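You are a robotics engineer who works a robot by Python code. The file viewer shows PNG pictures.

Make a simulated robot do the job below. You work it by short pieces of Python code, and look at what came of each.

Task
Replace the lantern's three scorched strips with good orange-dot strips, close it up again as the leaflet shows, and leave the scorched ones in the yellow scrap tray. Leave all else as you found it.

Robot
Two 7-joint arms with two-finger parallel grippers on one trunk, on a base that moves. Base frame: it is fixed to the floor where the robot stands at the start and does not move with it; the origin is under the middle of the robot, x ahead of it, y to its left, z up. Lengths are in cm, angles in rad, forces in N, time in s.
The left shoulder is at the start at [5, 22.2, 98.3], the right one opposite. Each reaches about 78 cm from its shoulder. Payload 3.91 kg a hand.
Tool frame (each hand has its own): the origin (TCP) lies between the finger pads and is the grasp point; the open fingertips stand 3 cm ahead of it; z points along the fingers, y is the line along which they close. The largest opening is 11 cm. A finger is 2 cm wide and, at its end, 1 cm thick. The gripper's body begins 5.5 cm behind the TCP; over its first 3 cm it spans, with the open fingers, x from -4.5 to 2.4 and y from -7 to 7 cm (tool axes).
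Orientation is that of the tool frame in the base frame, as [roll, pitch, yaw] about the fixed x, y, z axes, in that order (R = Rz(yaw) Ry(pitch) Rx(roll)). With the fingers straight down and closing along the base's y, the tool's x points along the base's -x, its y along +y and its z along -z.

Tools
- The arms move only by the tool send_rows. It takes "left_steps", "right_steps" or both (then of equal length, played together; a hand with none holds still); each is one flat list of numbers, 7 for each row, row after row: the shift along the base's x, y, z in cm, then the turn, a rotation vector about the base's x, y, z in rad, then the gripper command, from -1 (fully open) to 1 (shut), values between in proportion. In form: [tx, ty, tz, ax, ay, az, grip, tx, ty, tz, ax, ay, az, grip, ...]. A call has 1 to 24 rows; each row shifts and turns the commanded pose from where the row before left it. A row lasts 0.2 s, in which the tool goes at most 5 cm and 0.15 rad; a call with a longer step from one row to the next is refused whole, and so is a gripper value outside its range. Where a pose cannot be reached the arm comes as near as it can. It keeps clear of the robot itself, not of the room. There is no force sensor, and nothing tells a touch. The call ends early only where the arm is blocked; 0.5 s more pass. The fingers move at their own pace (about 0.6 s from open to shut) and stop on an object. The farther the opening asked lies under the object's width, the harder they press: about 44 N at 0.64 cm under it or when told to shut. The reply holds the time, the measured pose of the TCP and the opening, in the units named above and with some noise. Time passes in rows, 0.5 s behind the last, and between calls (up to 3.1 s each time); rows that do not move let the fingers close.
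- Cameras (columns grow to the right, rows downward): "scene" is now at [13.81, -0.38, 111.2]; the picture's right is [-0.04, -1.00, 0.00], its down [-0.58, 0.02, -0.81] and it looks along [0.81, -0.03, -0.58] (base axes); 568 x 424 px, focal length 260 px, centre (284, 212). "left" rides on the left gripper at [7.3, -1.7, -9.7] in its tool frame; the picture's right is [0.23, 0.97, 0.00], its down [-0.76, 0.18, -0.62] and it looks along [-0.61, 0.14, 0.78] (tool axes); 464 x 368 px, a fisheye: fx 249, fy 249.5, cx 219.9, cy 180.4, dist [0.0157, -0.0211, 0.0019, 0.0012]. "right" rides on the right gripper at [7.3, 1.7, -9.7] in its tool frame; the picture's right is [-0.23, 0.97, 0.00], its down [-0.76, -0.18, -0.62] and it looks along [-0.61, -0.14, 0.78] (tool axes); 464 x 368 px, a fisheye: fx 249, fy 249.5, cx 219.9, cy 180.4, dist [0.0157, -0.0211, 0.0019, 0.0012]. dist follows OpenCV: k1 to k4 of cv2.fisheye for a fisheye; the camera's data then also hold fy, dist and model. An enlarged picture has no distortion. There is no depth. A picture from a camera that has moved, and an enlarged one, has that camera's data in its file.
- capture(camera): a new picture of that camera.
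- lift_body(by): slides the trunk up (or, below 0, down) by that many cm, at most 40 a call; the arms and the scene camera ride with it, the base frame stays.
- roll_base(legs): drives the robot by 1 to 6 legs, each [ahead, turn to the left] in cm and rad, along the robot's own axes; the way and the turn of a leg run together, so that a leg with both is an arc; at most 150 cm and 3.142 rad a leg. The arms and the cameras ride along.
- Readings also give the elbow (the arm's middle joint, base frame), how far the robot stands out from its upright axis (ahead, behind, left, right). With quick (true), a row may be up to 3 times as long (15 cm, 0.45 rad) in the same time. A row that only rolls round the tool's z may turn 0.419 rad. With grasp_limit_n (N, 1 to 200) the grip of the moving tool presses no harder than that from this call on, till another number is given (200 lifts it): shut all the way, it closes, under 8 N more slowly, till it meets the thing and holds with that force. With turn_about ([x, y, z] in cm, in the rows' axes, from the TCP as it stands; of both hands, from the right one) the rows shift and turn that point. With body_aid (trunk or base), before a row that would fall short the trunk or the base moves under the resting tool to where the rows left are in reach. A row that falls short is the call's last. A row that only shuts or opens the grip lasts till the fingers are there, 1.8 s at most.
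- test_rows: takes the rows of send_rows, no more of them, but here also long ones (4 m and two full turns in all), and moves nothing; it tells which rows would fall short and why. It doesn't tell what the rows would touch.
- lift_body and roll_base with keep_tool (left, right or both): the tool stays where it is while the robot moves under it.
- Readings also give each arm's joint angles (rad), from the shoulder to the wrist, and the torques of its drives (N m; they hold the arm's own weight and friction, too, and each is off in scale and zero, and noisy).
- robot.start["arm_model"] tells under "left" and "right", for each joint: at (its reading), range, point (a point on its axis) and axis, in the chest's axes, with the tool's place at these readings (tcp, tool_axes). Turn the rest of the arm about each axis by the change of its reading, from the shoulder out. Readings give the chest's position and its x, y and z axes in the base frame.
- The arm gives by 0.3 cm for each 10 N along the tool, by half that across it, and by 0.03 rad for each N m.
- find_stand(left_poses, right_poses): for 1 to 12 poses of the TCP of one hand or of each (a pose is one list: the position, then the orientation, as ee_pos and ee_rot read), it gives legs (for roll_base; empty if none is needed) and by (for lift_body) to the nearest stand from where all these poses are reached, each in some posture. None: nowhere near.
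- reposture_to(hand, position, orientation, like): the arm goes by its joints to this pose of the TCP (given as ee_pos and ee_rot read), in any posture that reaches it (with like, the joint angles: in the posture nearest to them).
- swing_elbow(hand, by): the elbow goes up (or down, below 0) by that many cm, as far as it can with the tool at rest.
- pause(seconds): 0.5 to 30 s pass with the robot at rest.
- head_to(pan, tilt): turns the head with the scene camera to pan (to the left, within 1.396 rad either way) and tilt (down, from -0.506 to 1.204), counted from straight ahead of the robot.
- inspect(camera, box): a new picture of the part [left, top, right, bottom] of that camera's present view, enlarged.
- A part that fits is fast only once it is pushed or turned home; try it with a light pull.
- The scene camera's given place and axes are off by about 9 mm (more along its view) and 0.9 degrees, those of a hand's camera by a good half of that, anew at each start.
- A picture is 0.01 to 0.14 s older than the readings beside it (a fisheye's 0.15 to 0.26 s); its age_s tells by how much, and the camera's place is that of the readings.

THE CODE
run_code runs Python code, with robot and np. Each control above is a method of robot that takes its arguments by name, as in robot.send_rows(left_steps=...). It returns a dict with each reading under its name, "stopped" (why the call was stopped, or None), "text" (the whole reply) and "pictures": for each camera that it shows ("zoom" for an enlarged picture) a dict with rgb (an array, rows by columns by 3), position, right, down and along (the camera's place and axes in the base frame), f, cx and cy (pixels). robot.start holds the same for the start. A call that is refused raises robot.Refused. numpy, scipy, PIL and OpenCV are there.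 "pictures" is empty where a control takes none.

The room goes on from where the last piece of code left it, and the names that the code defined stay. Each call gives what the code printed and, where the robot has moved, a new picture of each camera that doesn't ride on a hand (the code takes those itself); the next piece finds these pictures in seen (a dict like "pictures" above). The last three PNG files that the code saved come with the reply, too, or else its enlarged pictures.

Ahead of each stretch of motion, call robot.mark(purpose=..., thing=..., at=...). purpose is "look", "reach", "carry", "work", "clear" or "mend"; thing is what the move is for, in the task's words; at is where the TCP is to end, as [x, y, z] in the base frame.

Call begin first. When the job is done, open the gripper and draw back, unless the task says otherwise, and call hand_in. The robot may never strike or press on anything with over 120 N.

Request:
begin()

```text
The code runs in /workdir/runs/start0.
time: 0.0
left_ee_pos: [38.44, 12.52, 90.39]
left_ee_rot: [3.14, 0.0, 3.14]
left_grip_width: 11.02
left_joint angles: [1.52, 0.607, -1.127, 1.936, -1.457, 1.972, -1.799]
left_joint torques: [11.7, -0.5, 6.68, -0.67, 0.0, -0.19, 0.17]
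left_elbow: [30.68, 37.58, 97.85]
right_ee_pos: [36.13, -18.04, 89.08]
right_ee_rot: [-3.141, 0.0, -3.14]
right_grip_width: 11.01
right_joint angles: [1.403, 0.792, -1.012, 2.086, -1.454, 2.011, -1.857]
right_joint torques: [7.28, -0.13, 7.15, -0.26, 0.14, 0.09, -0.04]
right_elbow: [27.13, -42.19, 95.84]
trunk travel left (down, up): [-22.5, 25.7]
robot x, y, heading: [0.4, 0.06, -0.002]
stands out: [42.9, 29.3, 44.5, 49.2]
chest position: [-0.05, 0.05, 98.38]
chest axes: [[1.0, 0.0, 0.0], [0.0, 1.0, 0.0], [0.0, 0.0, 1.0]]
head pan, tilt: [-0.038, 0.62]
at 0 s; pictures: scene
```

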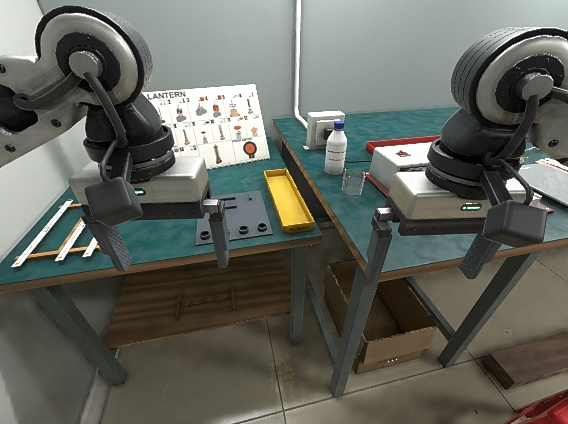

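```python
from PIL import Image
import json
print(robot.start.keys())
print(robot.start['arm_model'])
def sv(p,name,sc=1):
    im=Image.fromarray(np.asarray(p['rgb']).astype(np.uint8))
    if sc!=1: im=im.resize((int(im.width*sc),int(im.height*sc)),Image.LANCZOS)
    im.save(name)
r=robot.capture(camera='left'); print(r['text']); 
pl=r['pictures']['left']; print({k:v for k,v in pl.items() if k!='rgb'})
sv(pl,'l.png',2)
r=robot.capture(camera='right'); sv(r['pictures']['right'],'r.png',2)
r=robot.inspect(camera='scene',box=[130,70,290,190]); sv(r['pictures']['zoom'],'z.png')
print({k:v for k,v in r['pictures']['zoom'].items() if k!='rgb'}, r['pictures']['zoom']['rgb'].shape)
```

```text
dict_keys(['stopped', 'text', 'time', 'left_ee_pos', 'left_ee_rot', 'left_grip_width', 'left_joint angles', 'left_joint torques', 'left_elbow', 'right_ee_pos', 'right_ee_rot', 'right_grip_width', 'right_joint angles', 'right_joint torques', 'right_elbow', 'trunk travel left (down, up)', 'robot x, y, heading', 'stands out', 'chest position', 'chest axes', 'head pan, tilt', 'pictures', 'arm_model'])
{'left': {'at': [1.52001, 0.60685, -1.12818, 1.93627, -1.45718, 1.97152, -1.79874], 'range': [[-1.15192, 2.96706], [-0.40143, 2.56563], [-2.56563, 2.56563], [0.03491, 2.51327], [-2.86234, 2.86234], [-2.00713, 2.00713], [-3.00197, 3.00197]], 'point': [[5.0, 15.78, 0.0], [5.0, 22.22, 0.0], [12.32, 27.32, -0.37], [30.49, 37.71, -0.44], [34.32, 29.98, 3.37], [38.39, 12.41, 11.0], [38.39, 12.41, 5.5]], 'axis': [[0.0, -1.0, 0.0], [0.0508, 0.0, 0.9987], [-0.8204, -0.5703, 0.0417], [0.1981, -0.3519, -0.9148], [-0.2077, 0.8971, -0.39], [0.9742, 0.2257, 0.0002], [-0.0002, -0.0001, 1.0]], 'slides': [False, False, False, False, False, False, False], 'tcp': [38.39, 12.41, -8.0], 'tool_axes': [[-1.0, 0.0003,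 -0.0002], [0.0003, 1.0, 0.0001], [0.0002, 0.0001, -1.0]]}, 'right': {'at': [1.4029, 0.79325, -1.01142, 2.08567, -1.45368, 2.00992, -1.85633], 'range': [[-1.15192, 2.96706], [-0.40143, 2.56563], [-2.56563, 2.56563], [0.03491, 2.51327], [-2.86234, 2.86234], [-2.00713, 2.00713], [-3.00197, 3.00197]], 'point': [[5.0, -15.78, 0.0], [5.0, -22.22, 0.0], [11.18, -28.59, -1.05], [26.95, -42.24, -2.65], [31.18, -34.89, 1.48], [36.17, -17.88, 9.81], [36.17, -17.88, 4.31]], 'axis': [[0.0, -1.0, 0.0], [-0.1672, 0.0, -0.9859], [0.6917, -0.7126, -0.1173], [-0.2311, -0.3722, 0.8989], [0.2548, 0.8685, 0.4252], [-0.9595, 0.2815, 0.0], [0.0, -0.0001, -1.0]], 'slides': [False, False, False, False, False, False, False], 'tcp': [36.17, -17.88, -9.19], 'tool_axes': [[-1.0, -0.0002, 0.0], [-0.0002, 1.0, -0.0001], [0.0, -0.0001, -1.0]]}}
taken
{'position': array([ 31.29,  10.77, 100.08]), 'right': array([-2.265e-01,  9.740e-01, -2.000e-04]), 'down': array([0.7616, 0.1772, 0.6234]), 'along': array([ 0.6072,  0.1412, -0.7819]), 'f': 249.0, 'cx': 219.9, 'cy': 180.4, 'fy': 249.5, 'dist': array([ 0.0157, -0.0211,  0.0019,  0.0012]), 'model': 'fisheye', 'age_s': 0.211}
{'position': array([ 13.81,  -0.38, 111.2 ]), 'right': array([-0.0382, -0.9993,  0.    ]), 'down': array([-0.5809,  0.0222, -0.8137]), 'along': array([ 0.8131, -0.031 , -0.5813]), 'f': 917.1, 'cx': 545.5, 'cy': 501.7, 'age_s': 0.043} (424, 568, 3)
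at 0 s; pictures: l.png, r.png, z.png
```

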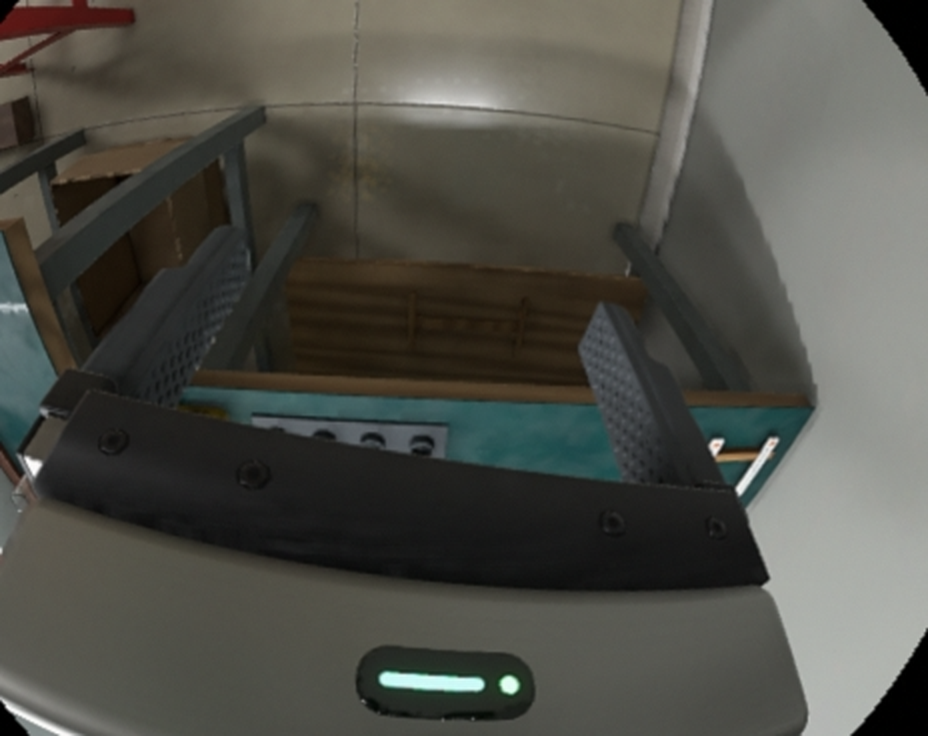

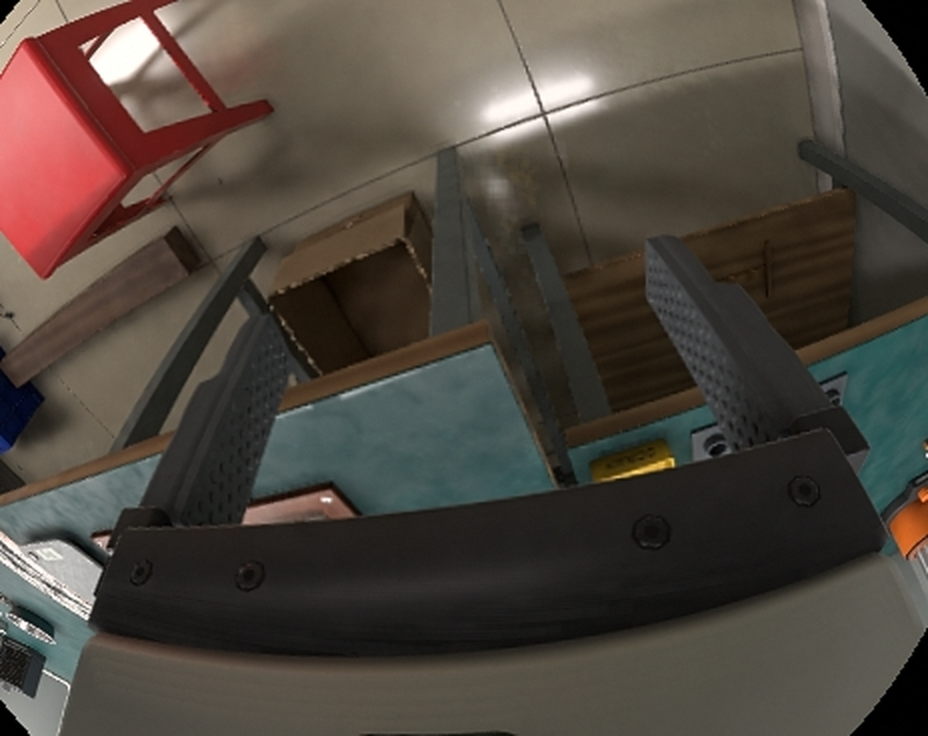

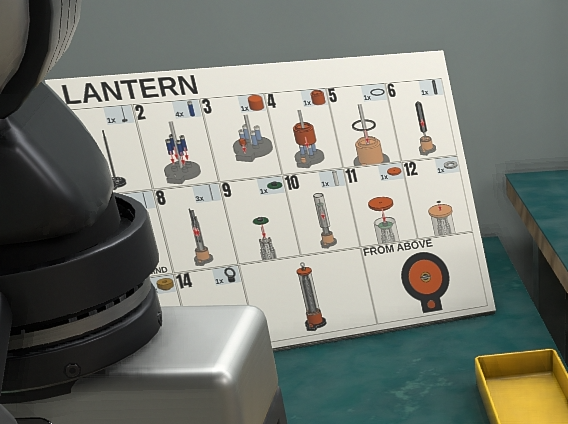

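```python
def insp(cam,box,name,sc=1):
    r=robot.inspect(camera=cam,box=[float(b) for b in box]); p=r['pictures']['zoom']; sv(p,name,sc); return p
insp('scene',[165,85,260,156],'a.png',2)
insp('scene',[180,160,320,265],'b.png',2)
insp('scene',[0,180,140,285],'c.png',2)
```

```text
at 0 s; pictures: a.png, b.png, c.png
```

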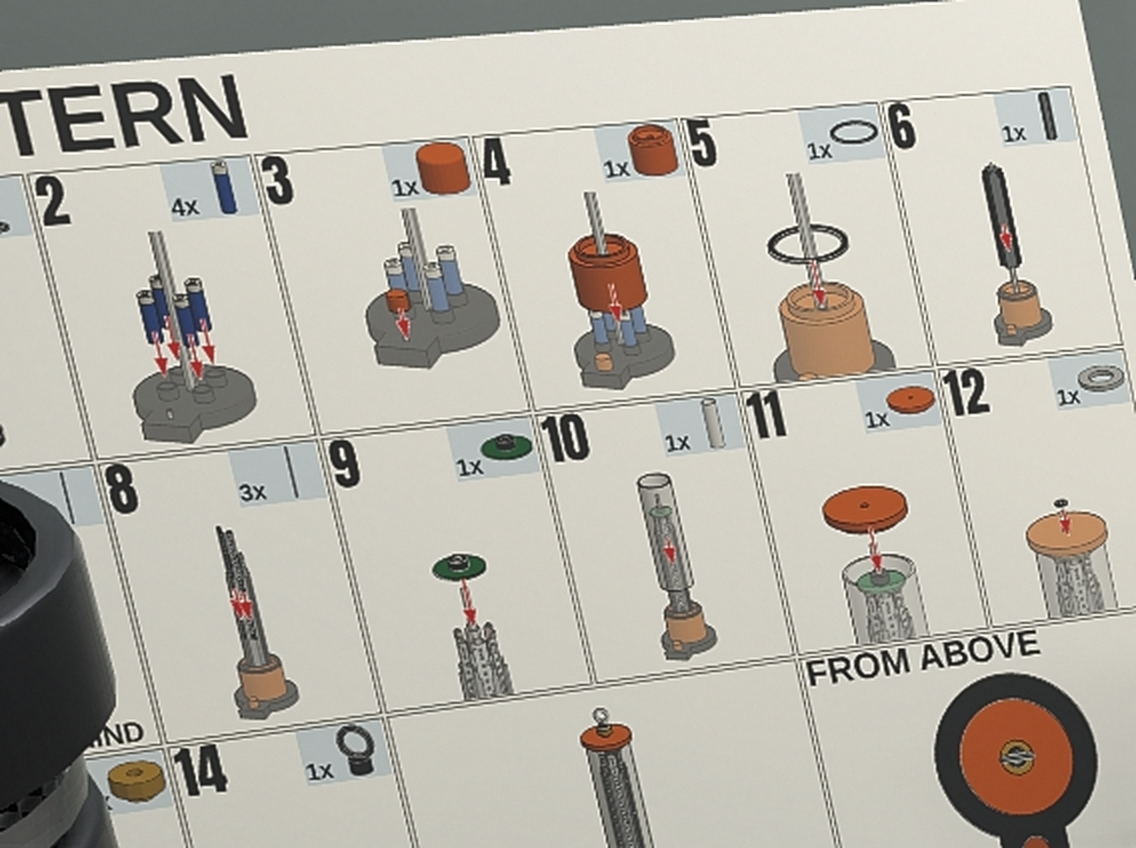

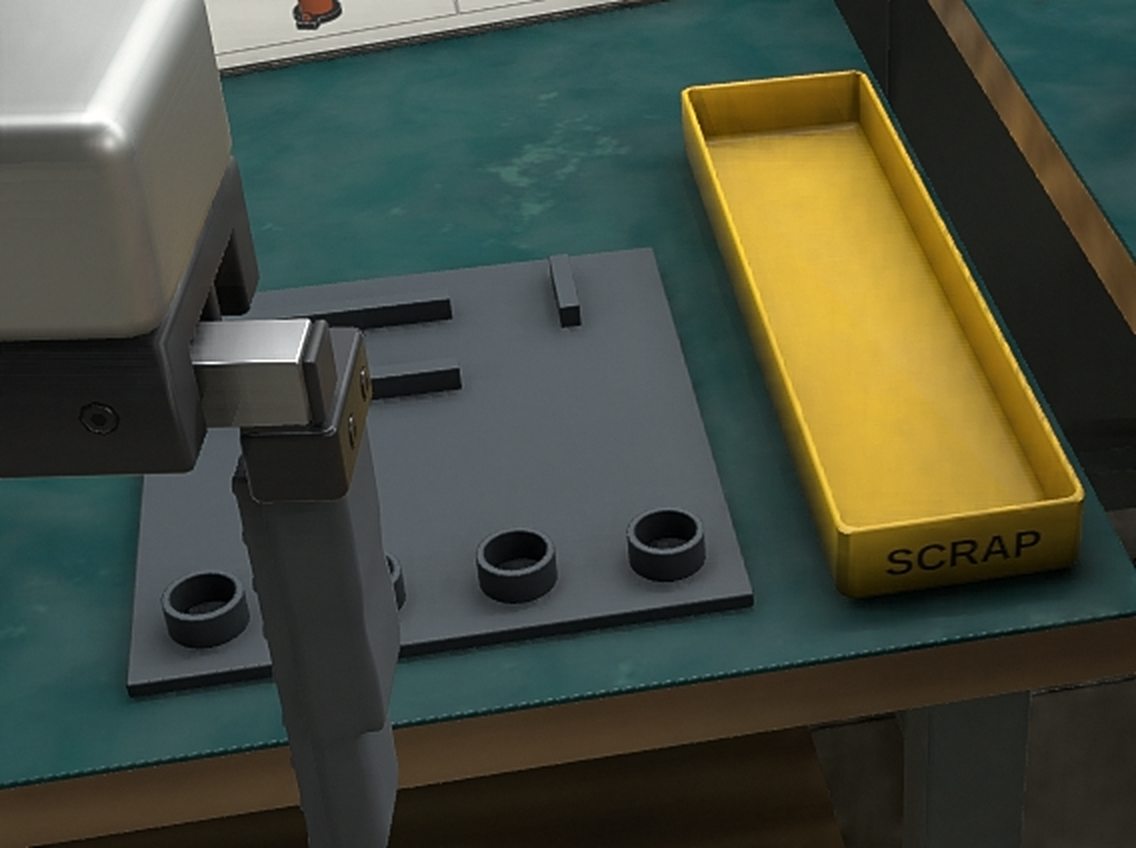

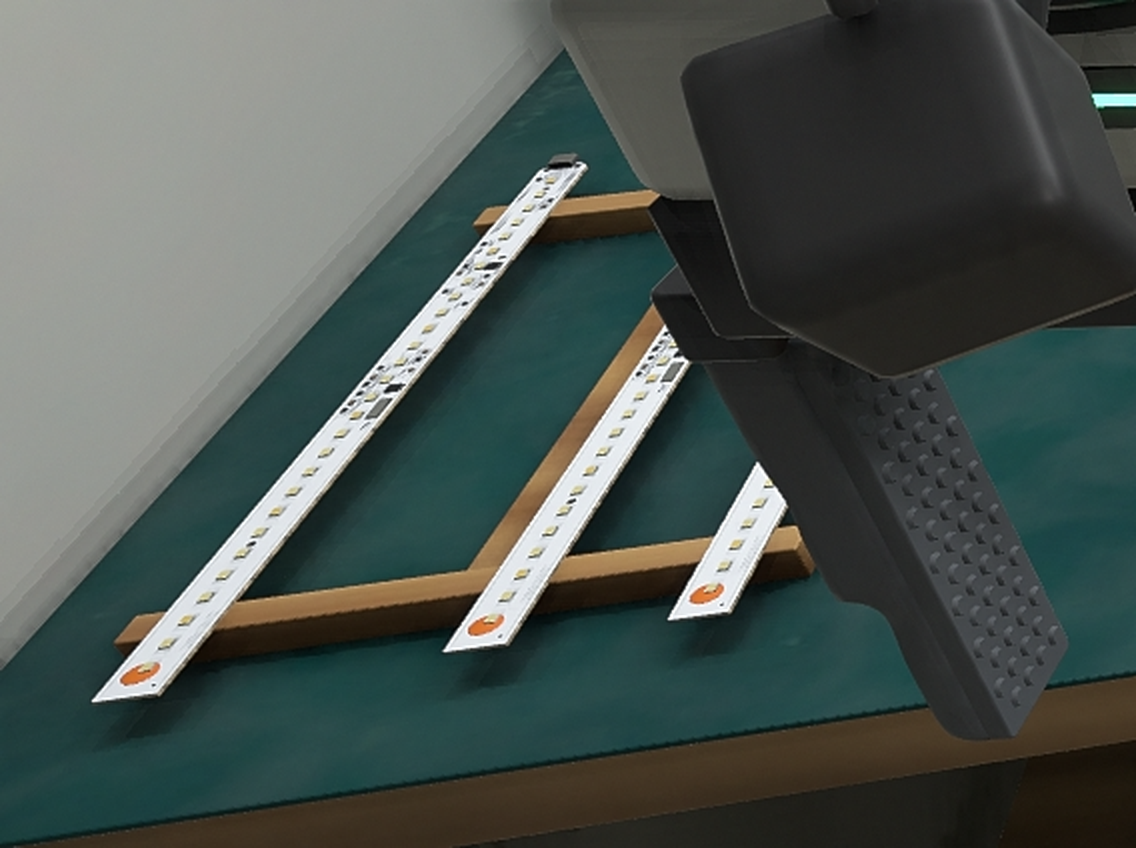

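```python
import cv2
from scipy.spatial.transform import Rotation as Rot
np.set_printoptions(precision=3,suppress=True,linewidth=160)
def ray(p,u,v):
    if p.get('model')=='fisheye':
        K=np.array([[p['f'],0,p['cx']],[0,p['fy'],p['cy']],[0,0,1]])
        xy=cv2.fisheye.undistortPoints(np.array([[[u,v]]],float),K,np.array(p['dist'],float))[0,0]
    else: xy=[(u-p['cx'])/p['f'],(v-p['cy'])/p['f']]
    d=np.array(p['right'])*xy[0]+np.array(p['down'])*xy[1]+np.array(p['along'])
    return np.array(p['position'],float),d/np.linalg.norm(d)
def proj(p,X):
    X=np.atleast_2d(np.array(X,float))-p['position']
    c=np.stack([X@p['right'],X@p['down'],X@p['along']],1)
    if p.get('model')=='fisheye':
        r=np.hypot(c[:,0],c[:,1]); th=np.arctan2(r,c[:,2]); k=p['dist']
        td=th*(1+k[0]*th**2+k[1]*th**4+k[2]*th**6+k[3]*th**8)
        o=np.stack([p['f']*td*c[:,0]/r+p['cx'],p['fy']*td*c[:,1]/r+p['cy']],1)
    else: o=np.stack([p['f']*c[:,0]/c[:,2]+p['cx'],p['f']*c[:,1]/c[:,2]+p['cy']],1)
    return o[0] if len(o)==1 else o
def tri(*rays):
    A=np.zeros((3,3));b=np.zeros(3)
    for o,d in rays:
        M=np.eye(3)-np.outer(d,d);A+=M;b+=M@o
    X=np.linalg.solve(A,b)
    return X,[round(float(np.linalg.norm(np.cross(X-o,d))),2) for o,d in rays]
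def onz(p,u,v,z):
    o,d=ray(p,u,v); return o+d*(z-o[2])/d[2]
pb=insp('scene',[180,160,320,265],'b.png',2)
pc=insp('scene',[0,180,140,285],'c.png',2)
pr=robot.capture(camera='right')['pictures']['right']
print(tri(ray(pb,128/2,686/2),ray(pl,447/2,425/2),ray(pr,846/2,374/2)))
print(tri(ray(pb,752/2,595/2),ray(pl,252/2,415/2),ray(pr,692/2,429/2)))
print(tri(ray(pc,140/2,674/2),ray(pl,772/2,443/2)))
ps=robot.start['pictures']['scene']
for uv in [(0,283),(321,237),(283,146),(95,180)]: print(uv,onz(ps,*uv,72))
insp('scene',[90,250,310,400],'d.png',2)
insp('right',[400,180,464,320],'e.png',1)
```

```text
(array([63.154, 19.27 , 67.89 ]), [1.27, 0.45, 0.92])
(array([66.576,  0.575, 67.637]), [0.87, 0.35, 0.53])
(array([74.808, 82.368, 50.012]), [0.22, 0.22])
(0, 283) [47.752 51.716 72.   ]
(321, 237) [ 58.48  -10.559  72.   ]
(283, 146) [114.413  -3.813  72.   ]
(95, 180) [88.178 56.163 72.   ]
at 0 s; pictures: c.png, d.png, e.png
```

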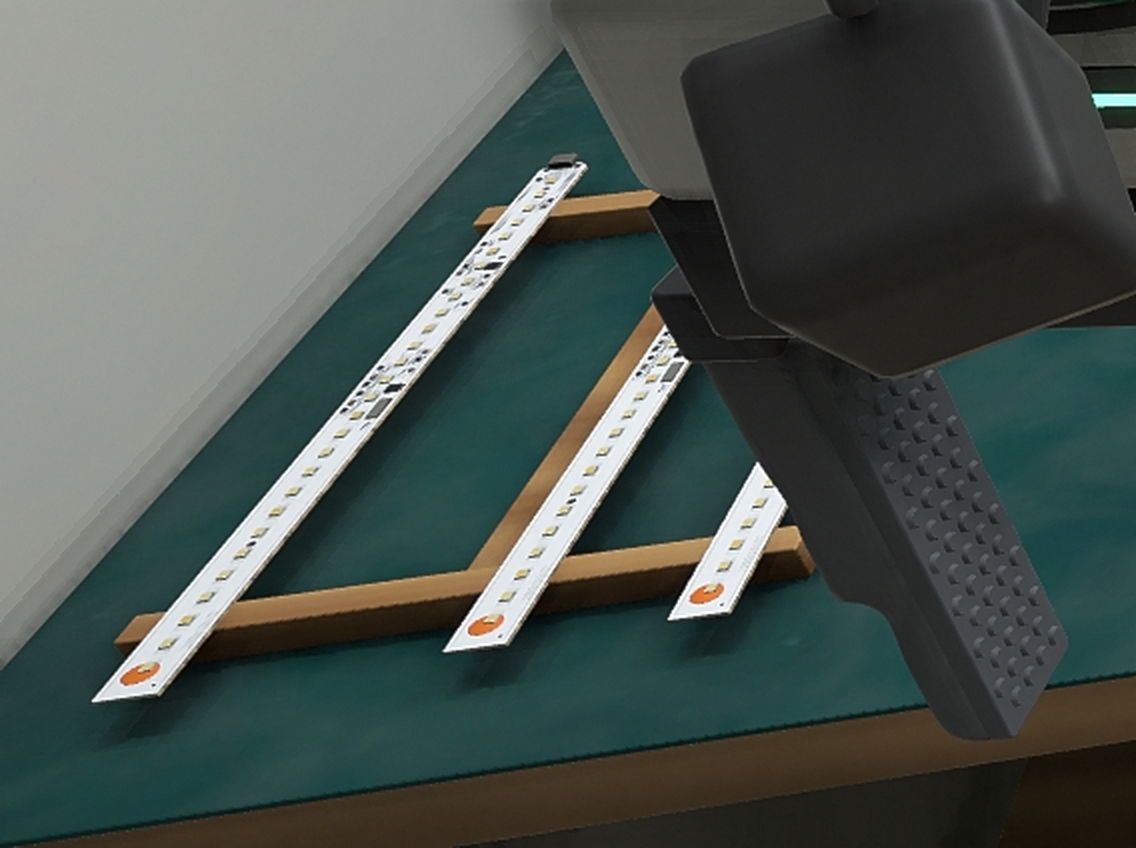

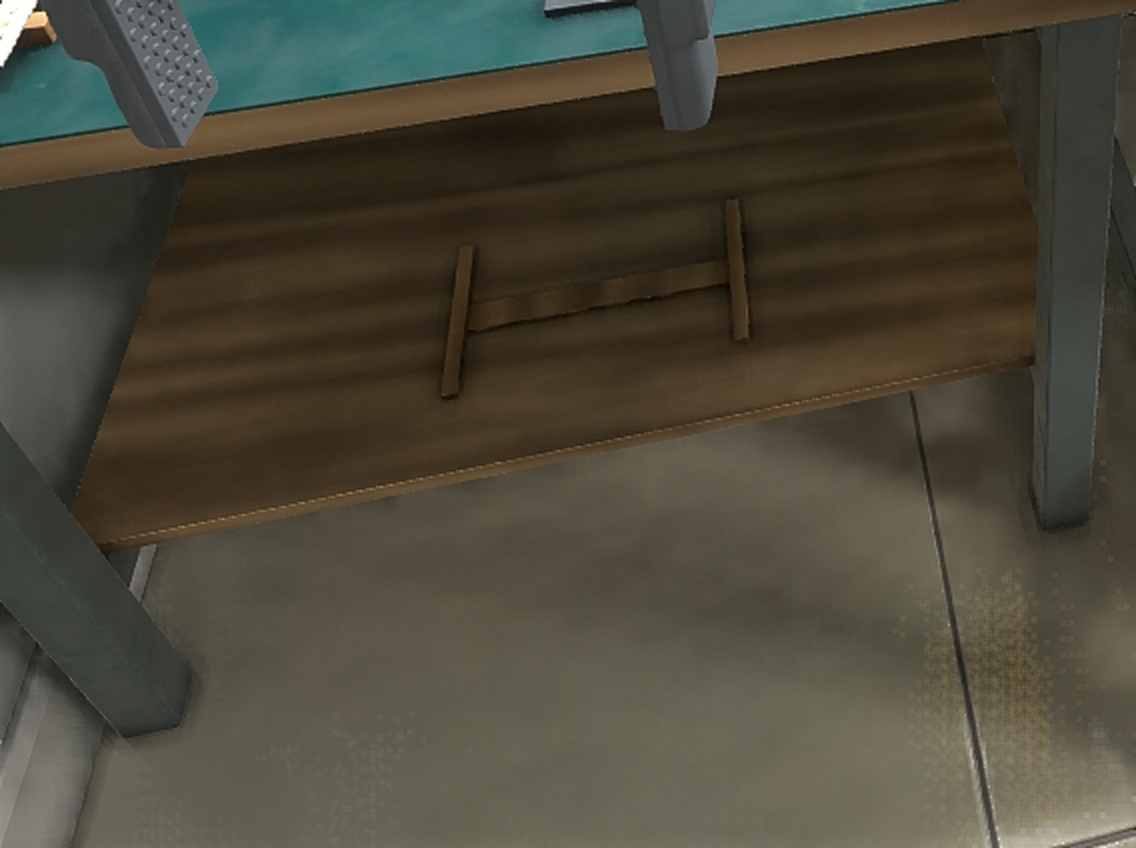

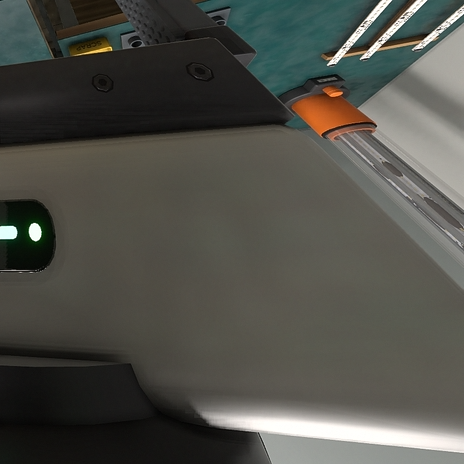

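```python
for n,uv in dict(fl=(0,283),fr=(321,237),l1=(0,261),l2=(69,187),leaf_r=(270,158),leaf_m=(209,169)).items(): print(n,onz(ps,*uv,67.5))
for uv in [(702,5),(660,225)]: print('wall floor',onz(pl,uv[0]/2,uv[1]/2,0))
print('corner',onz(pl,815/2,408/2,67.5), onz(pl,185/2,388/2,67.5))
for uv in [(115,383),(297,343),(335,395),(443,362)]: print('leg',onz(ps,*uv,0))
print('right table corner',tri(ray(ps,372,273),ray(pr,493/2,343/2)))
pe=insp('right',[430,215,464,300],'e.png',2)
print({k:v for k,v in pe.items() if k!='rgb'})
```

```text
fl [51.648 57.697 67.5  ]
fr [ 63.608 -11.727  67.5  ]
l1 [58.126 63.034 67.5  ]
l2 [92.069 68.652 67.5  ]
leaf_r [113.079   1.558  67.5  ]
leaf_m [103.884  24.481  67.5  ]
wall floor [ 9.257 59.156  0.   ]
wall floor [59.194 68.742  0.   ]
corner [53.56 60.23 67.5 ] [65.402 -6.469 67.5  ]
leg [59.127 62.737  0.   ]
leg [71.887 -8.209  0.   ]
leg [ 51.949 -20.761   0.   ]
leg [ 61.829 -67.031   0.   ]
right table corner (array([ 45.384, -17.228,  75.63 ]), [0.79, 0.79])
{'position': array([ 28.85, -16.2 ,  98.92]), 'right': array([0.227, 0.974, 0.   ]), 'down': array([ 0.761, -0.178,  0.624]), 'along': array([ 0.607, -0.142, -0.782]), 'f': 691.0, 'cx': -765.6, 'cy': -129.0, 'age_s': 0.19}
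at 0 s; pictures: e.png
```

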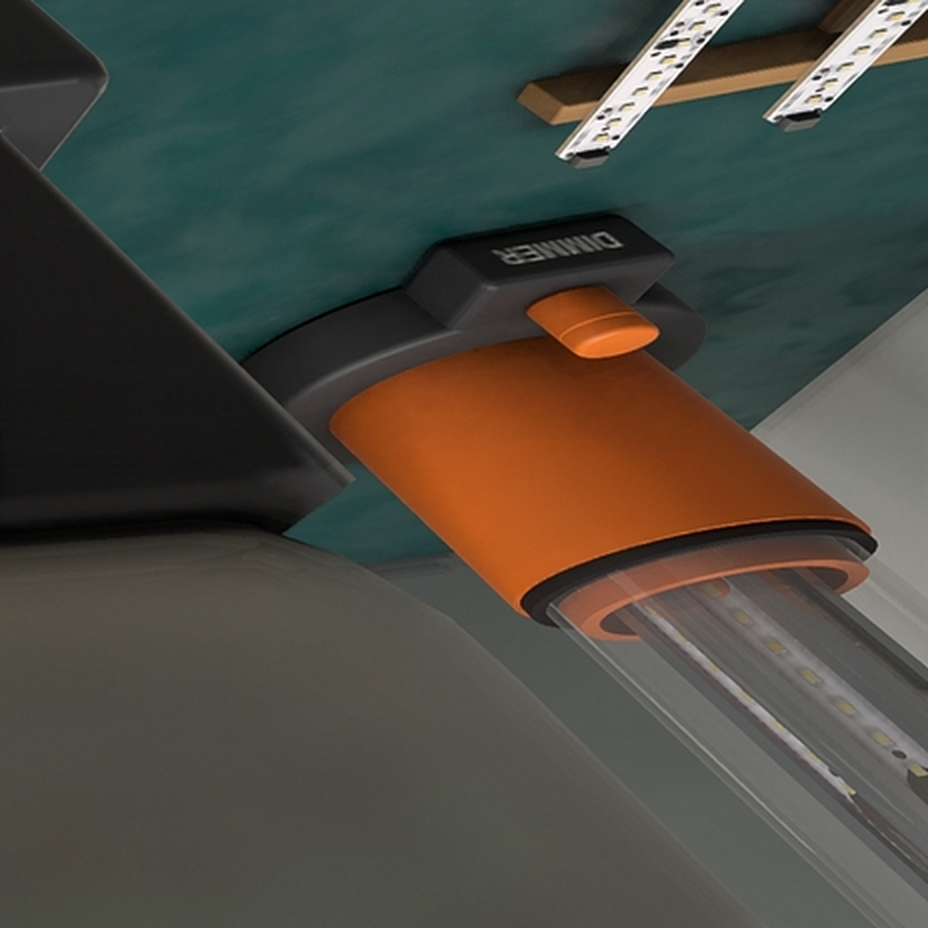

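```python
print(onz(pe,540/2,330/2,69))
robot.mark(purpose='look',thing='lantern and leaflet',at=[38.4,12.5,90.4])
r=robot.lift_body(by=22,keep_tool='left'); print(r['text'])
r=robot.head_to(pan=0.42,tilt=0.6); print(r['text'])
```

```text
[102.556  55.783  69.   ]
time: 3.8
left_ee_pos: [38.36, 12.4, 90.22]
left_ee_rot: [3.14, 0.0, 3.14]
left_grip_width: 11.02
left_joint angles: [1.114, 0.665, -1.407, 1.936, -1.948, 1.581, -1.902]
left_joint torques: [11.49, 0.13, 7.05, 1.97, 0.1, -0.12, 0.18]
left_elbow: [27.19, 39.02, 109.51]
right_ee_pos: [36.19, -17.82, 111.1]
right_ee_rot: [-3.141, 0.0, -3.14]
right_grip_width: 11.01
right_joint angles: [1.401, 0.792, -1.009, 2.086, -1.454, 2.011, -1.855]
right_joint torques: [6.83, -0.58, 7.76, -0.34, 0.15, 0.08, -0.09]
right_elbow: [27.13, -42.27, 117.66]
trunk travel left (down, up): [-44.5, 3.7]
robot x, y, heading: [0.4, 0.06, -0.002]
stands out: [42.9, 29.3, 45.3, 49.2]
chest position: [0.01, 0.04, 120.35]
chest axes: [[1.0, 0.0, 0.0], [0.0, 1.0, 0.0], [0.0, 0.0, 1.0]]
head pan, tilt: [-0.038, 0.62]
time: 5.1
left_ee_pos: [38.34, 12.58, 90.32]
left_ee_rot: [3.14, 0.0, 3.14]
left_grip_width: 11.02
left_joint angles: [1.114, 0.665, -1.405, 1.937, -1.948, 1.583, -1.902]
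left_joint torques: [11.26, 0.31, 6.91, 1.69, 0.0, -0.21, 0.16]
left_elbow: [26.96, 39.22, 110.07]
right_ee_pos: [36.19, -17.82, 111.15]
right_ee_rot: [-3.141, 0.0, -3.14]
right_grip_width: 11.01
right_joint angles: [1.401, 0.792, -1.009, 2.086, -1.454, 2.012, -1.855]
right_joint torques: [6.79, -0.48, 7.06, 0.54, 0.13, 0.08, -0.06]
right_elbow: [27.13, -42.27, 117.66]
trunk travel left (down, up): [-44.5, 3.7]
robot x, y, heading: [0.4, 0.06, -0.002]
stands out: [42.9, 29.3, 45.3, 49.2]
chest position: [0.01, 0.04, 120.34]
chest axes: [[1.0, 0.0, 0.0], [0.0, 1.0, 0.0], [0.0, 0.0, 1.0]]
head pan, tilt: [0.421, 0.6]
at 5 s; pictures: scene
```

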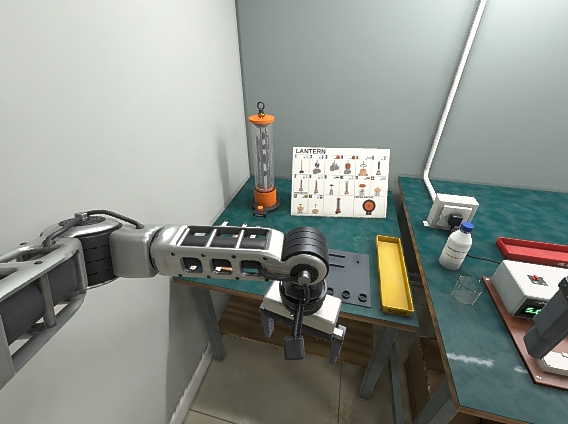

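```python
ps=seen['scene']; print({k:v for k,v in ps.items() if k!='rgb'})
p1=insp('scene',[288,143,394,222],'a.png',2.5)
p2=insp('scene',[215,95,310,166],'b.png',2)
p3=insp('scene',[215,155,310,226],'c.png',2)
```

```text
{'position': array([ 13.04,   4.03, 133.35]), 'right': array([ 0.408, -0.913,  0.   ]), 'down': array([-0.516, -0.231, -0.825]), 'along': array([ 0.753,  0.337, -0.565]), 'f': 259.6, 'cx': 284.0, 'cy': 212.0, 'age_s': 0.04}
at 5 s; pictures: a.png, b.png, c.png
```

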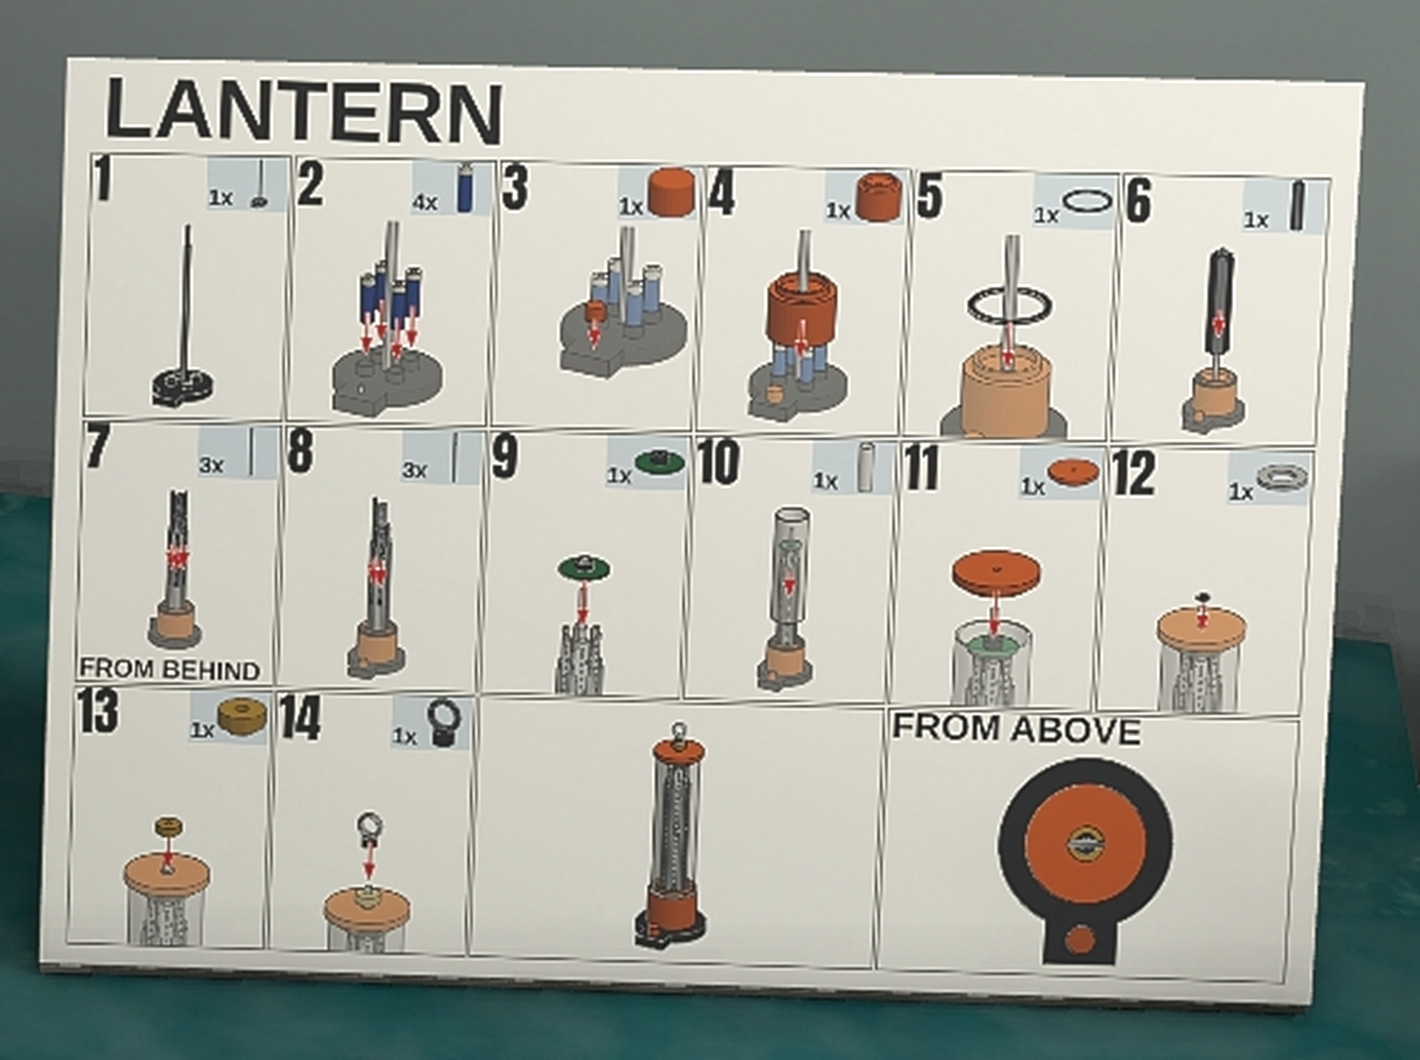

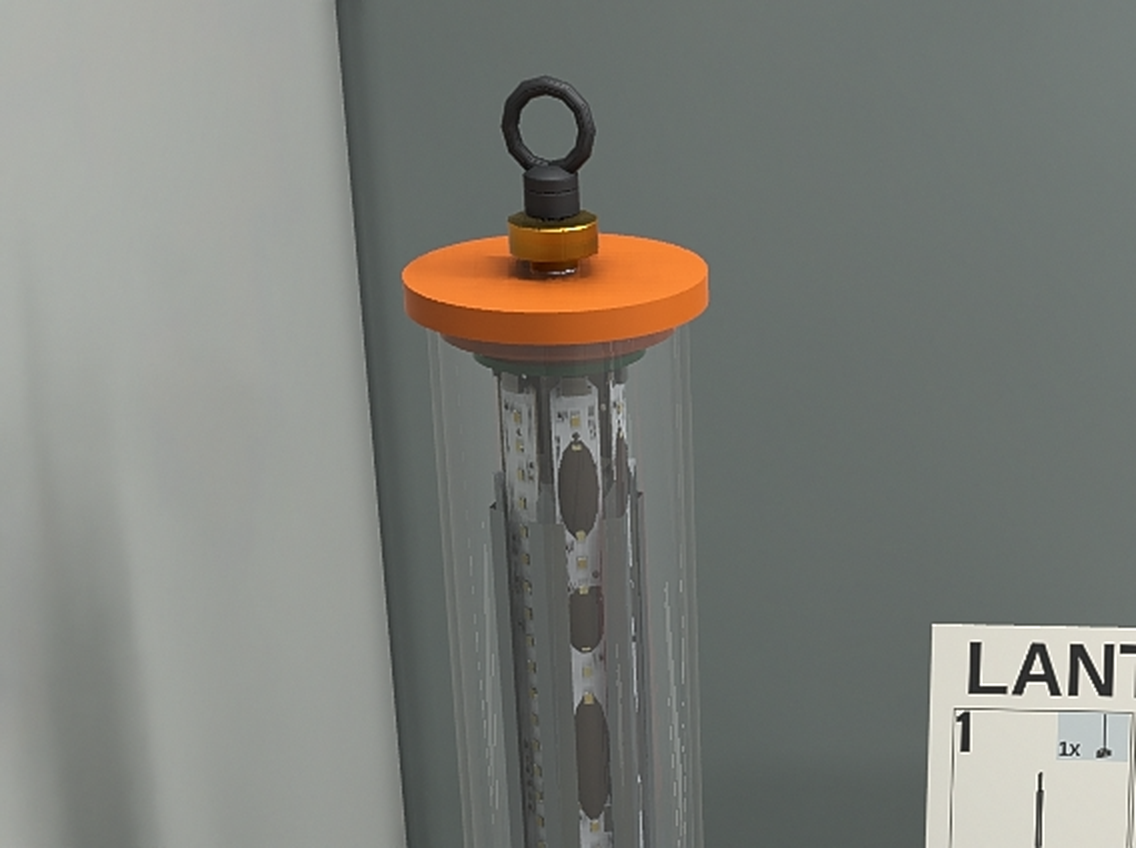

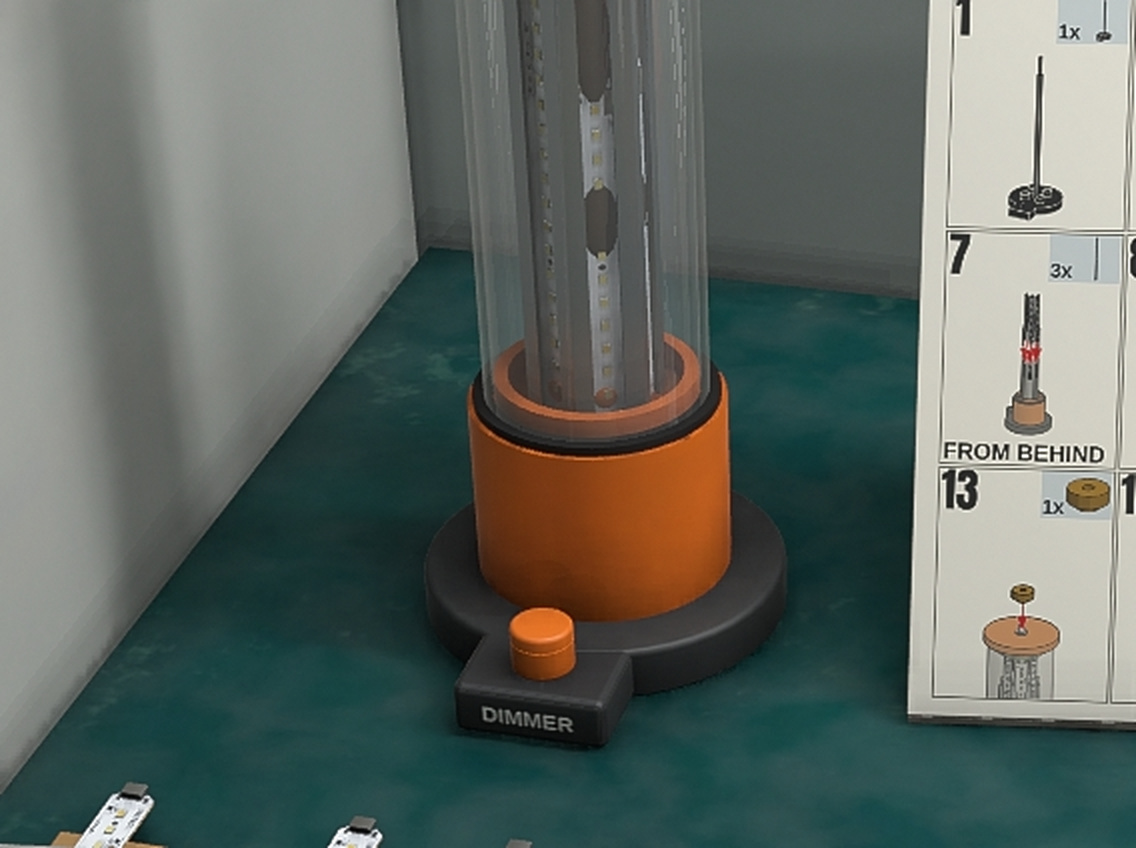

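```python
print('knob',tri(ray(p3,542/2,622/2),ray(pe,617/2,338/2)))
print('dimmer corner',tri(ray(p3,455/2,690/2),ray(pe,675/2,257/2)))
p4=insp('scene',[315,228,435,318],'a.png',2)
p5=insp('scene',[160,205,290,302],'b.png',2)
ps0=robot.start['pictures']['scene']
```

```text
knob (array([95.331, 51.489, 71.856]), [0.75, 0.75])
dimmer corner (array([92.705, 53.569, 70.121]), [0.98, 0.98])
at 5 s; pictures: a.png, b.png
```

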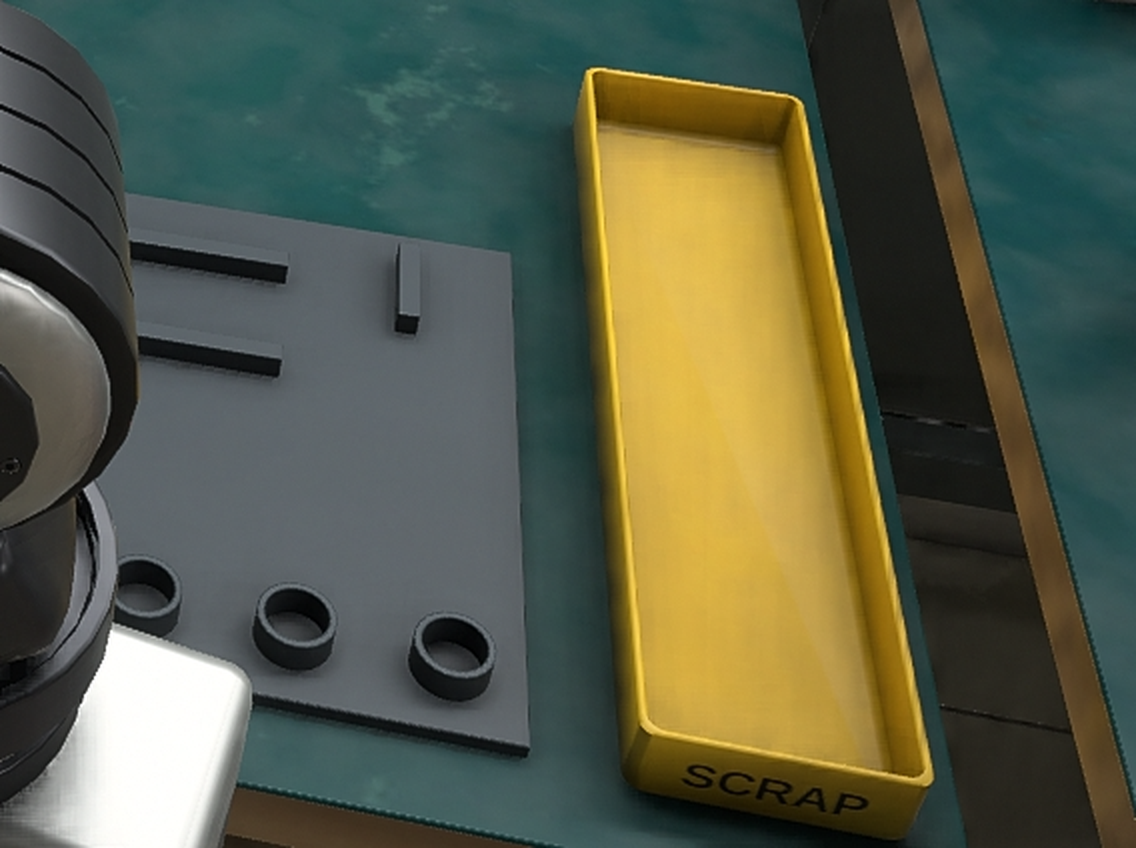

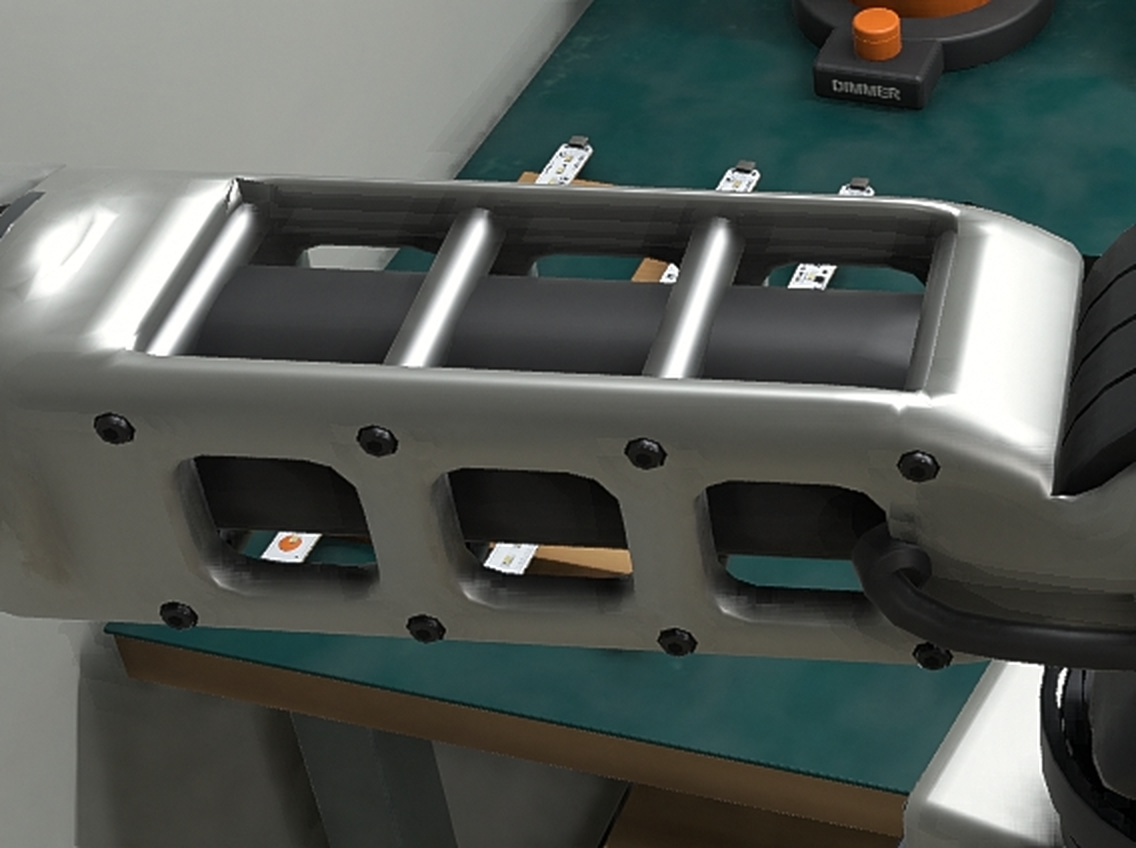

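```python
def T2(pa,a,pb_,b,sa=2,sb=2): return tri(ray(pa,a[0]/sa,a[1]/sa),ray(pb_,b[0]/sb,b[1]/sb))
print('plate FR top',T2(pb,(752,595),p4,(529,746)))
print('plate BR top',T2(pb,(653,249),p4,(510,253)))
print('cup4',T2(pb,(666,530),p4,(452,645)))
print('tray FL',T2(pb,(843,531),p4,(645,727)))
print('tray BR',T2(pb,(863,73),p4,(801,98)))
print('dot1',T2(pc,(140,674),p5,(291,543)))
print('tip1',T2(pc,(564,158),p5,(579,142)))
A=0.18
def uv_(P): return np.array([P[0]*np.cos(A)+P[1]*np.sin(A),-P[0]*np.sin(A)+P[1]*np.cos(A),P[2]])
zt=68
for n,(p,a) in dict(FL=(p5,(104,630)),F2=(p5,(905,795)),F3=(p4,(240,785)),F4=(p4,(620,843)),R1=(p4,(968,845)),R2=(p4,(795,5)),BL=(p3,(428,248)),B2=(p3,(915,297)),L1=(p3,(0,797)),leafL=(p3,(908,722))).items():
    P=onz(p,a[0]/2,a[1]/2,zt); print(n,P,uv_(P))
```

```text
plate FR top (array([67.159,  0.249, 66.148]), [0.37, 0.37])
plate BR top (array([89.874,  4.368, 65.979]), [0.33, 0.33])
cup4 (array([68.755,  3.129, 67.697]), [0.3, 0.3])
tray FL (array([67.392, -2.766, 68.554]), [0.35, 0.35])
tray BR (array([101.491,  -5.016,  68.211]), [0.36, 0.36])
dot1 (array([56.984, 57.701, 68.006]), [0.3, 0.3])
tip1 (array([83.562, 62.6  , 68.022]), [0.29, 0.29])
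FL [50.932 61.021 68.   ] [61.034 50.916 68.   ]
F2 [56.572 30.266 68.   ] [61.076 19.649 68.   ]
F3 [60.832  7.803 68.   ] [61.246 -3.214 68.   ]
F4 [63.508 -2.972 68.   ] [ 61.95  -14.294  68.   ]
R1 [ 67.651 -12.402  68.   ] [ 64.338 -24.313  68.   ]
R2 [108.399  -4.728  68.   ] [105.801 -24.058  68.   ]
BL [125.315  74.584  68.   ] [136.643  50.944  68.   ]
B2 [130.052  51.838  68.   ] [137.231  27.718  68.   ]
L1 [81.598 66.63  68.   ] [92.208 50.945 68.   ]
leafL [98.949 39.099 68.   ] [104.351  20.752  68.   ]
at 5 s; pictures: none, as the robot has not moved
```

```python
zt=66.5
P=onz(p3,606/2,575/2,zt+2.0); print('base top centre',P,uv_(P))
o,d=ray(p3,606/2,575/2); D=(P-o)@p3['along']; print('base dia',362/2*D/p3['f'])
def onaxis(p,u,v,C):
    o,d=ray(p,u,v); t=((C[:2]-o[:2])@d[:2])/(d[:2]@d[:2]); X=o+t*d; return X,(X-o)@p['along']/p['f']
for n,p,a,w in [('housing top',p3,(598,392),260),('cap top',p2,(555,274),306),('nut top',p2,(552,218),90),('ring c',p2,(548,125),94),('ring top',p2,(545,76),0),('tube',p2,(565,600),250)]:
    X,s=onaxis(p,a[0]/2,a[1]/2,P); print(n,X,w/2*s)
pd=None
print('shelf',tri(ray(ps0,90+107/5.164,250+548/5.164),ray(pr,855/2,187/2)))
def Rm(z,x): 
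    z=np.array(z,float);z/=np.linalg.norm(z);x=np.array(x,float);x=x-z*(x@z);x/=np.linalg.norm(x);return np.stack([x,np.cross(z,x),z],1)
def rpy(R): return list(Rot.from_matrix(R).as_euler('xyz'))
U=np.array([np.cos(A),np.sin(A),0]);V=np.array([-np.sin(A),np.cos(A),0]);Z=np.array([0,0,1.])
Rh=Rm(U-0.05*Z,Z)
print(robot.find_stand(left_poses=[[P[0],P[1],88]+rpy(Rh)]))
print(robot.find_stand(left_poses=[[P[0],P[1],112]+rpy(Rm(-Z,-U))]))
print(robot.find_stand(right_poses=[[P[0],P[1],88]+rpy(Rm(U+.5*V-.05*Z,Z))]))
print(robot.test_rows(left_steps=[5,0,0,0,0,0,-1]))
```

```text
base top centre [102.656  53.428  68.5  ] [110.563  34.186  68.5  ]
base dia 14.103754611919454
housing top [102.668  53.407  76.622] 9.744955371628292
cap top [102.612  53.509 106.999] 9.773793158869976
nut top [102.607  53.518 108.719] 2.8464057970484715
ring c [102.613  53.506 111.502] 2.9252652364640004
ring top [102.603  53.524 112.933] 0.0
tube [102.52   53.673  96.275] 8.47275840543974
shelf (array([58.415, 52.849, 28.163]), [2.81, 2.81])
{'stopped': None, 'text': 'legs: [[0.0, 0.541], [43.73, 0.0], [0.0, -0.541]]\nby: -10.0', 'legs': [[0.0, 0.541], [43.73, 0.0], [0.0, -0.541]], 'by': -10.0, 'pictures': {}}
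{'stopped': None, 'text': 'legs: [[0.0, 0.38], [40.39, 0.0], [0.0, -1.428]]\nby: 0.0', 'legs': [[0.0, 0.38], [40.39, 0.0], [0.0, -1.428]], 'by': 0.0, 'pictures': {}}
{'stopped': None, 'text': 'legs: [[0.0, 0.644], [37.5, 0.0], [0.0, 0.403]]\nby: -20.0', 'legs': [[0.0, 0.644], [37.5, 0.0], [0.0, 0.403]], 'by': -20.0, 'pictures': {}}
{'stopped': None, 'text': 'every row is in reach', 'every row is in reach': '', 'pictures': {}}
at 5 s; pictures: scene
```

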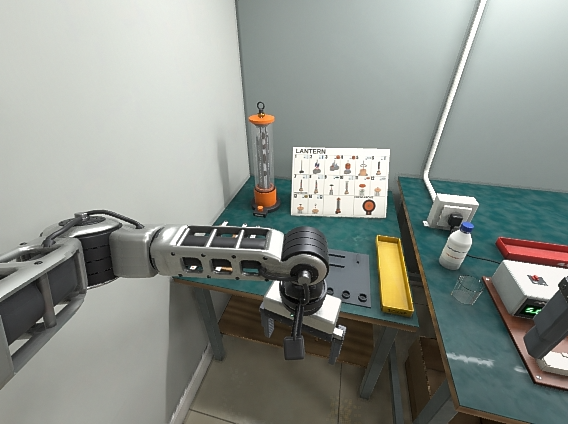

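```python
LAN0=P.copy()
robot.mark(purpose='look',thing='room for the base in front of the bench',at=[38.4,12.5,90.4])
r=robot.head_to(pan=0.0,tilt=1.2); 
p6=robot.capture(camera='scene')['pictures']['scene']; sv(p6,'a.png',2); print({k:v for k,v in p6.items() if k!='rgb'})
```

```text
{'position': array([ 10.07,  -0.01, 128.43]), 'right': array([-0., -1.,  0.]), 'down': array([-0.932,  0.   , -0.364]), 'along': array([ 0.364, -0.   , -0.932]), 'f': 259.6, 'cx': 284.0, 'cy': 212.0, 'age_s': 0.038}
at 7 s; pictures: scene, a.png
```

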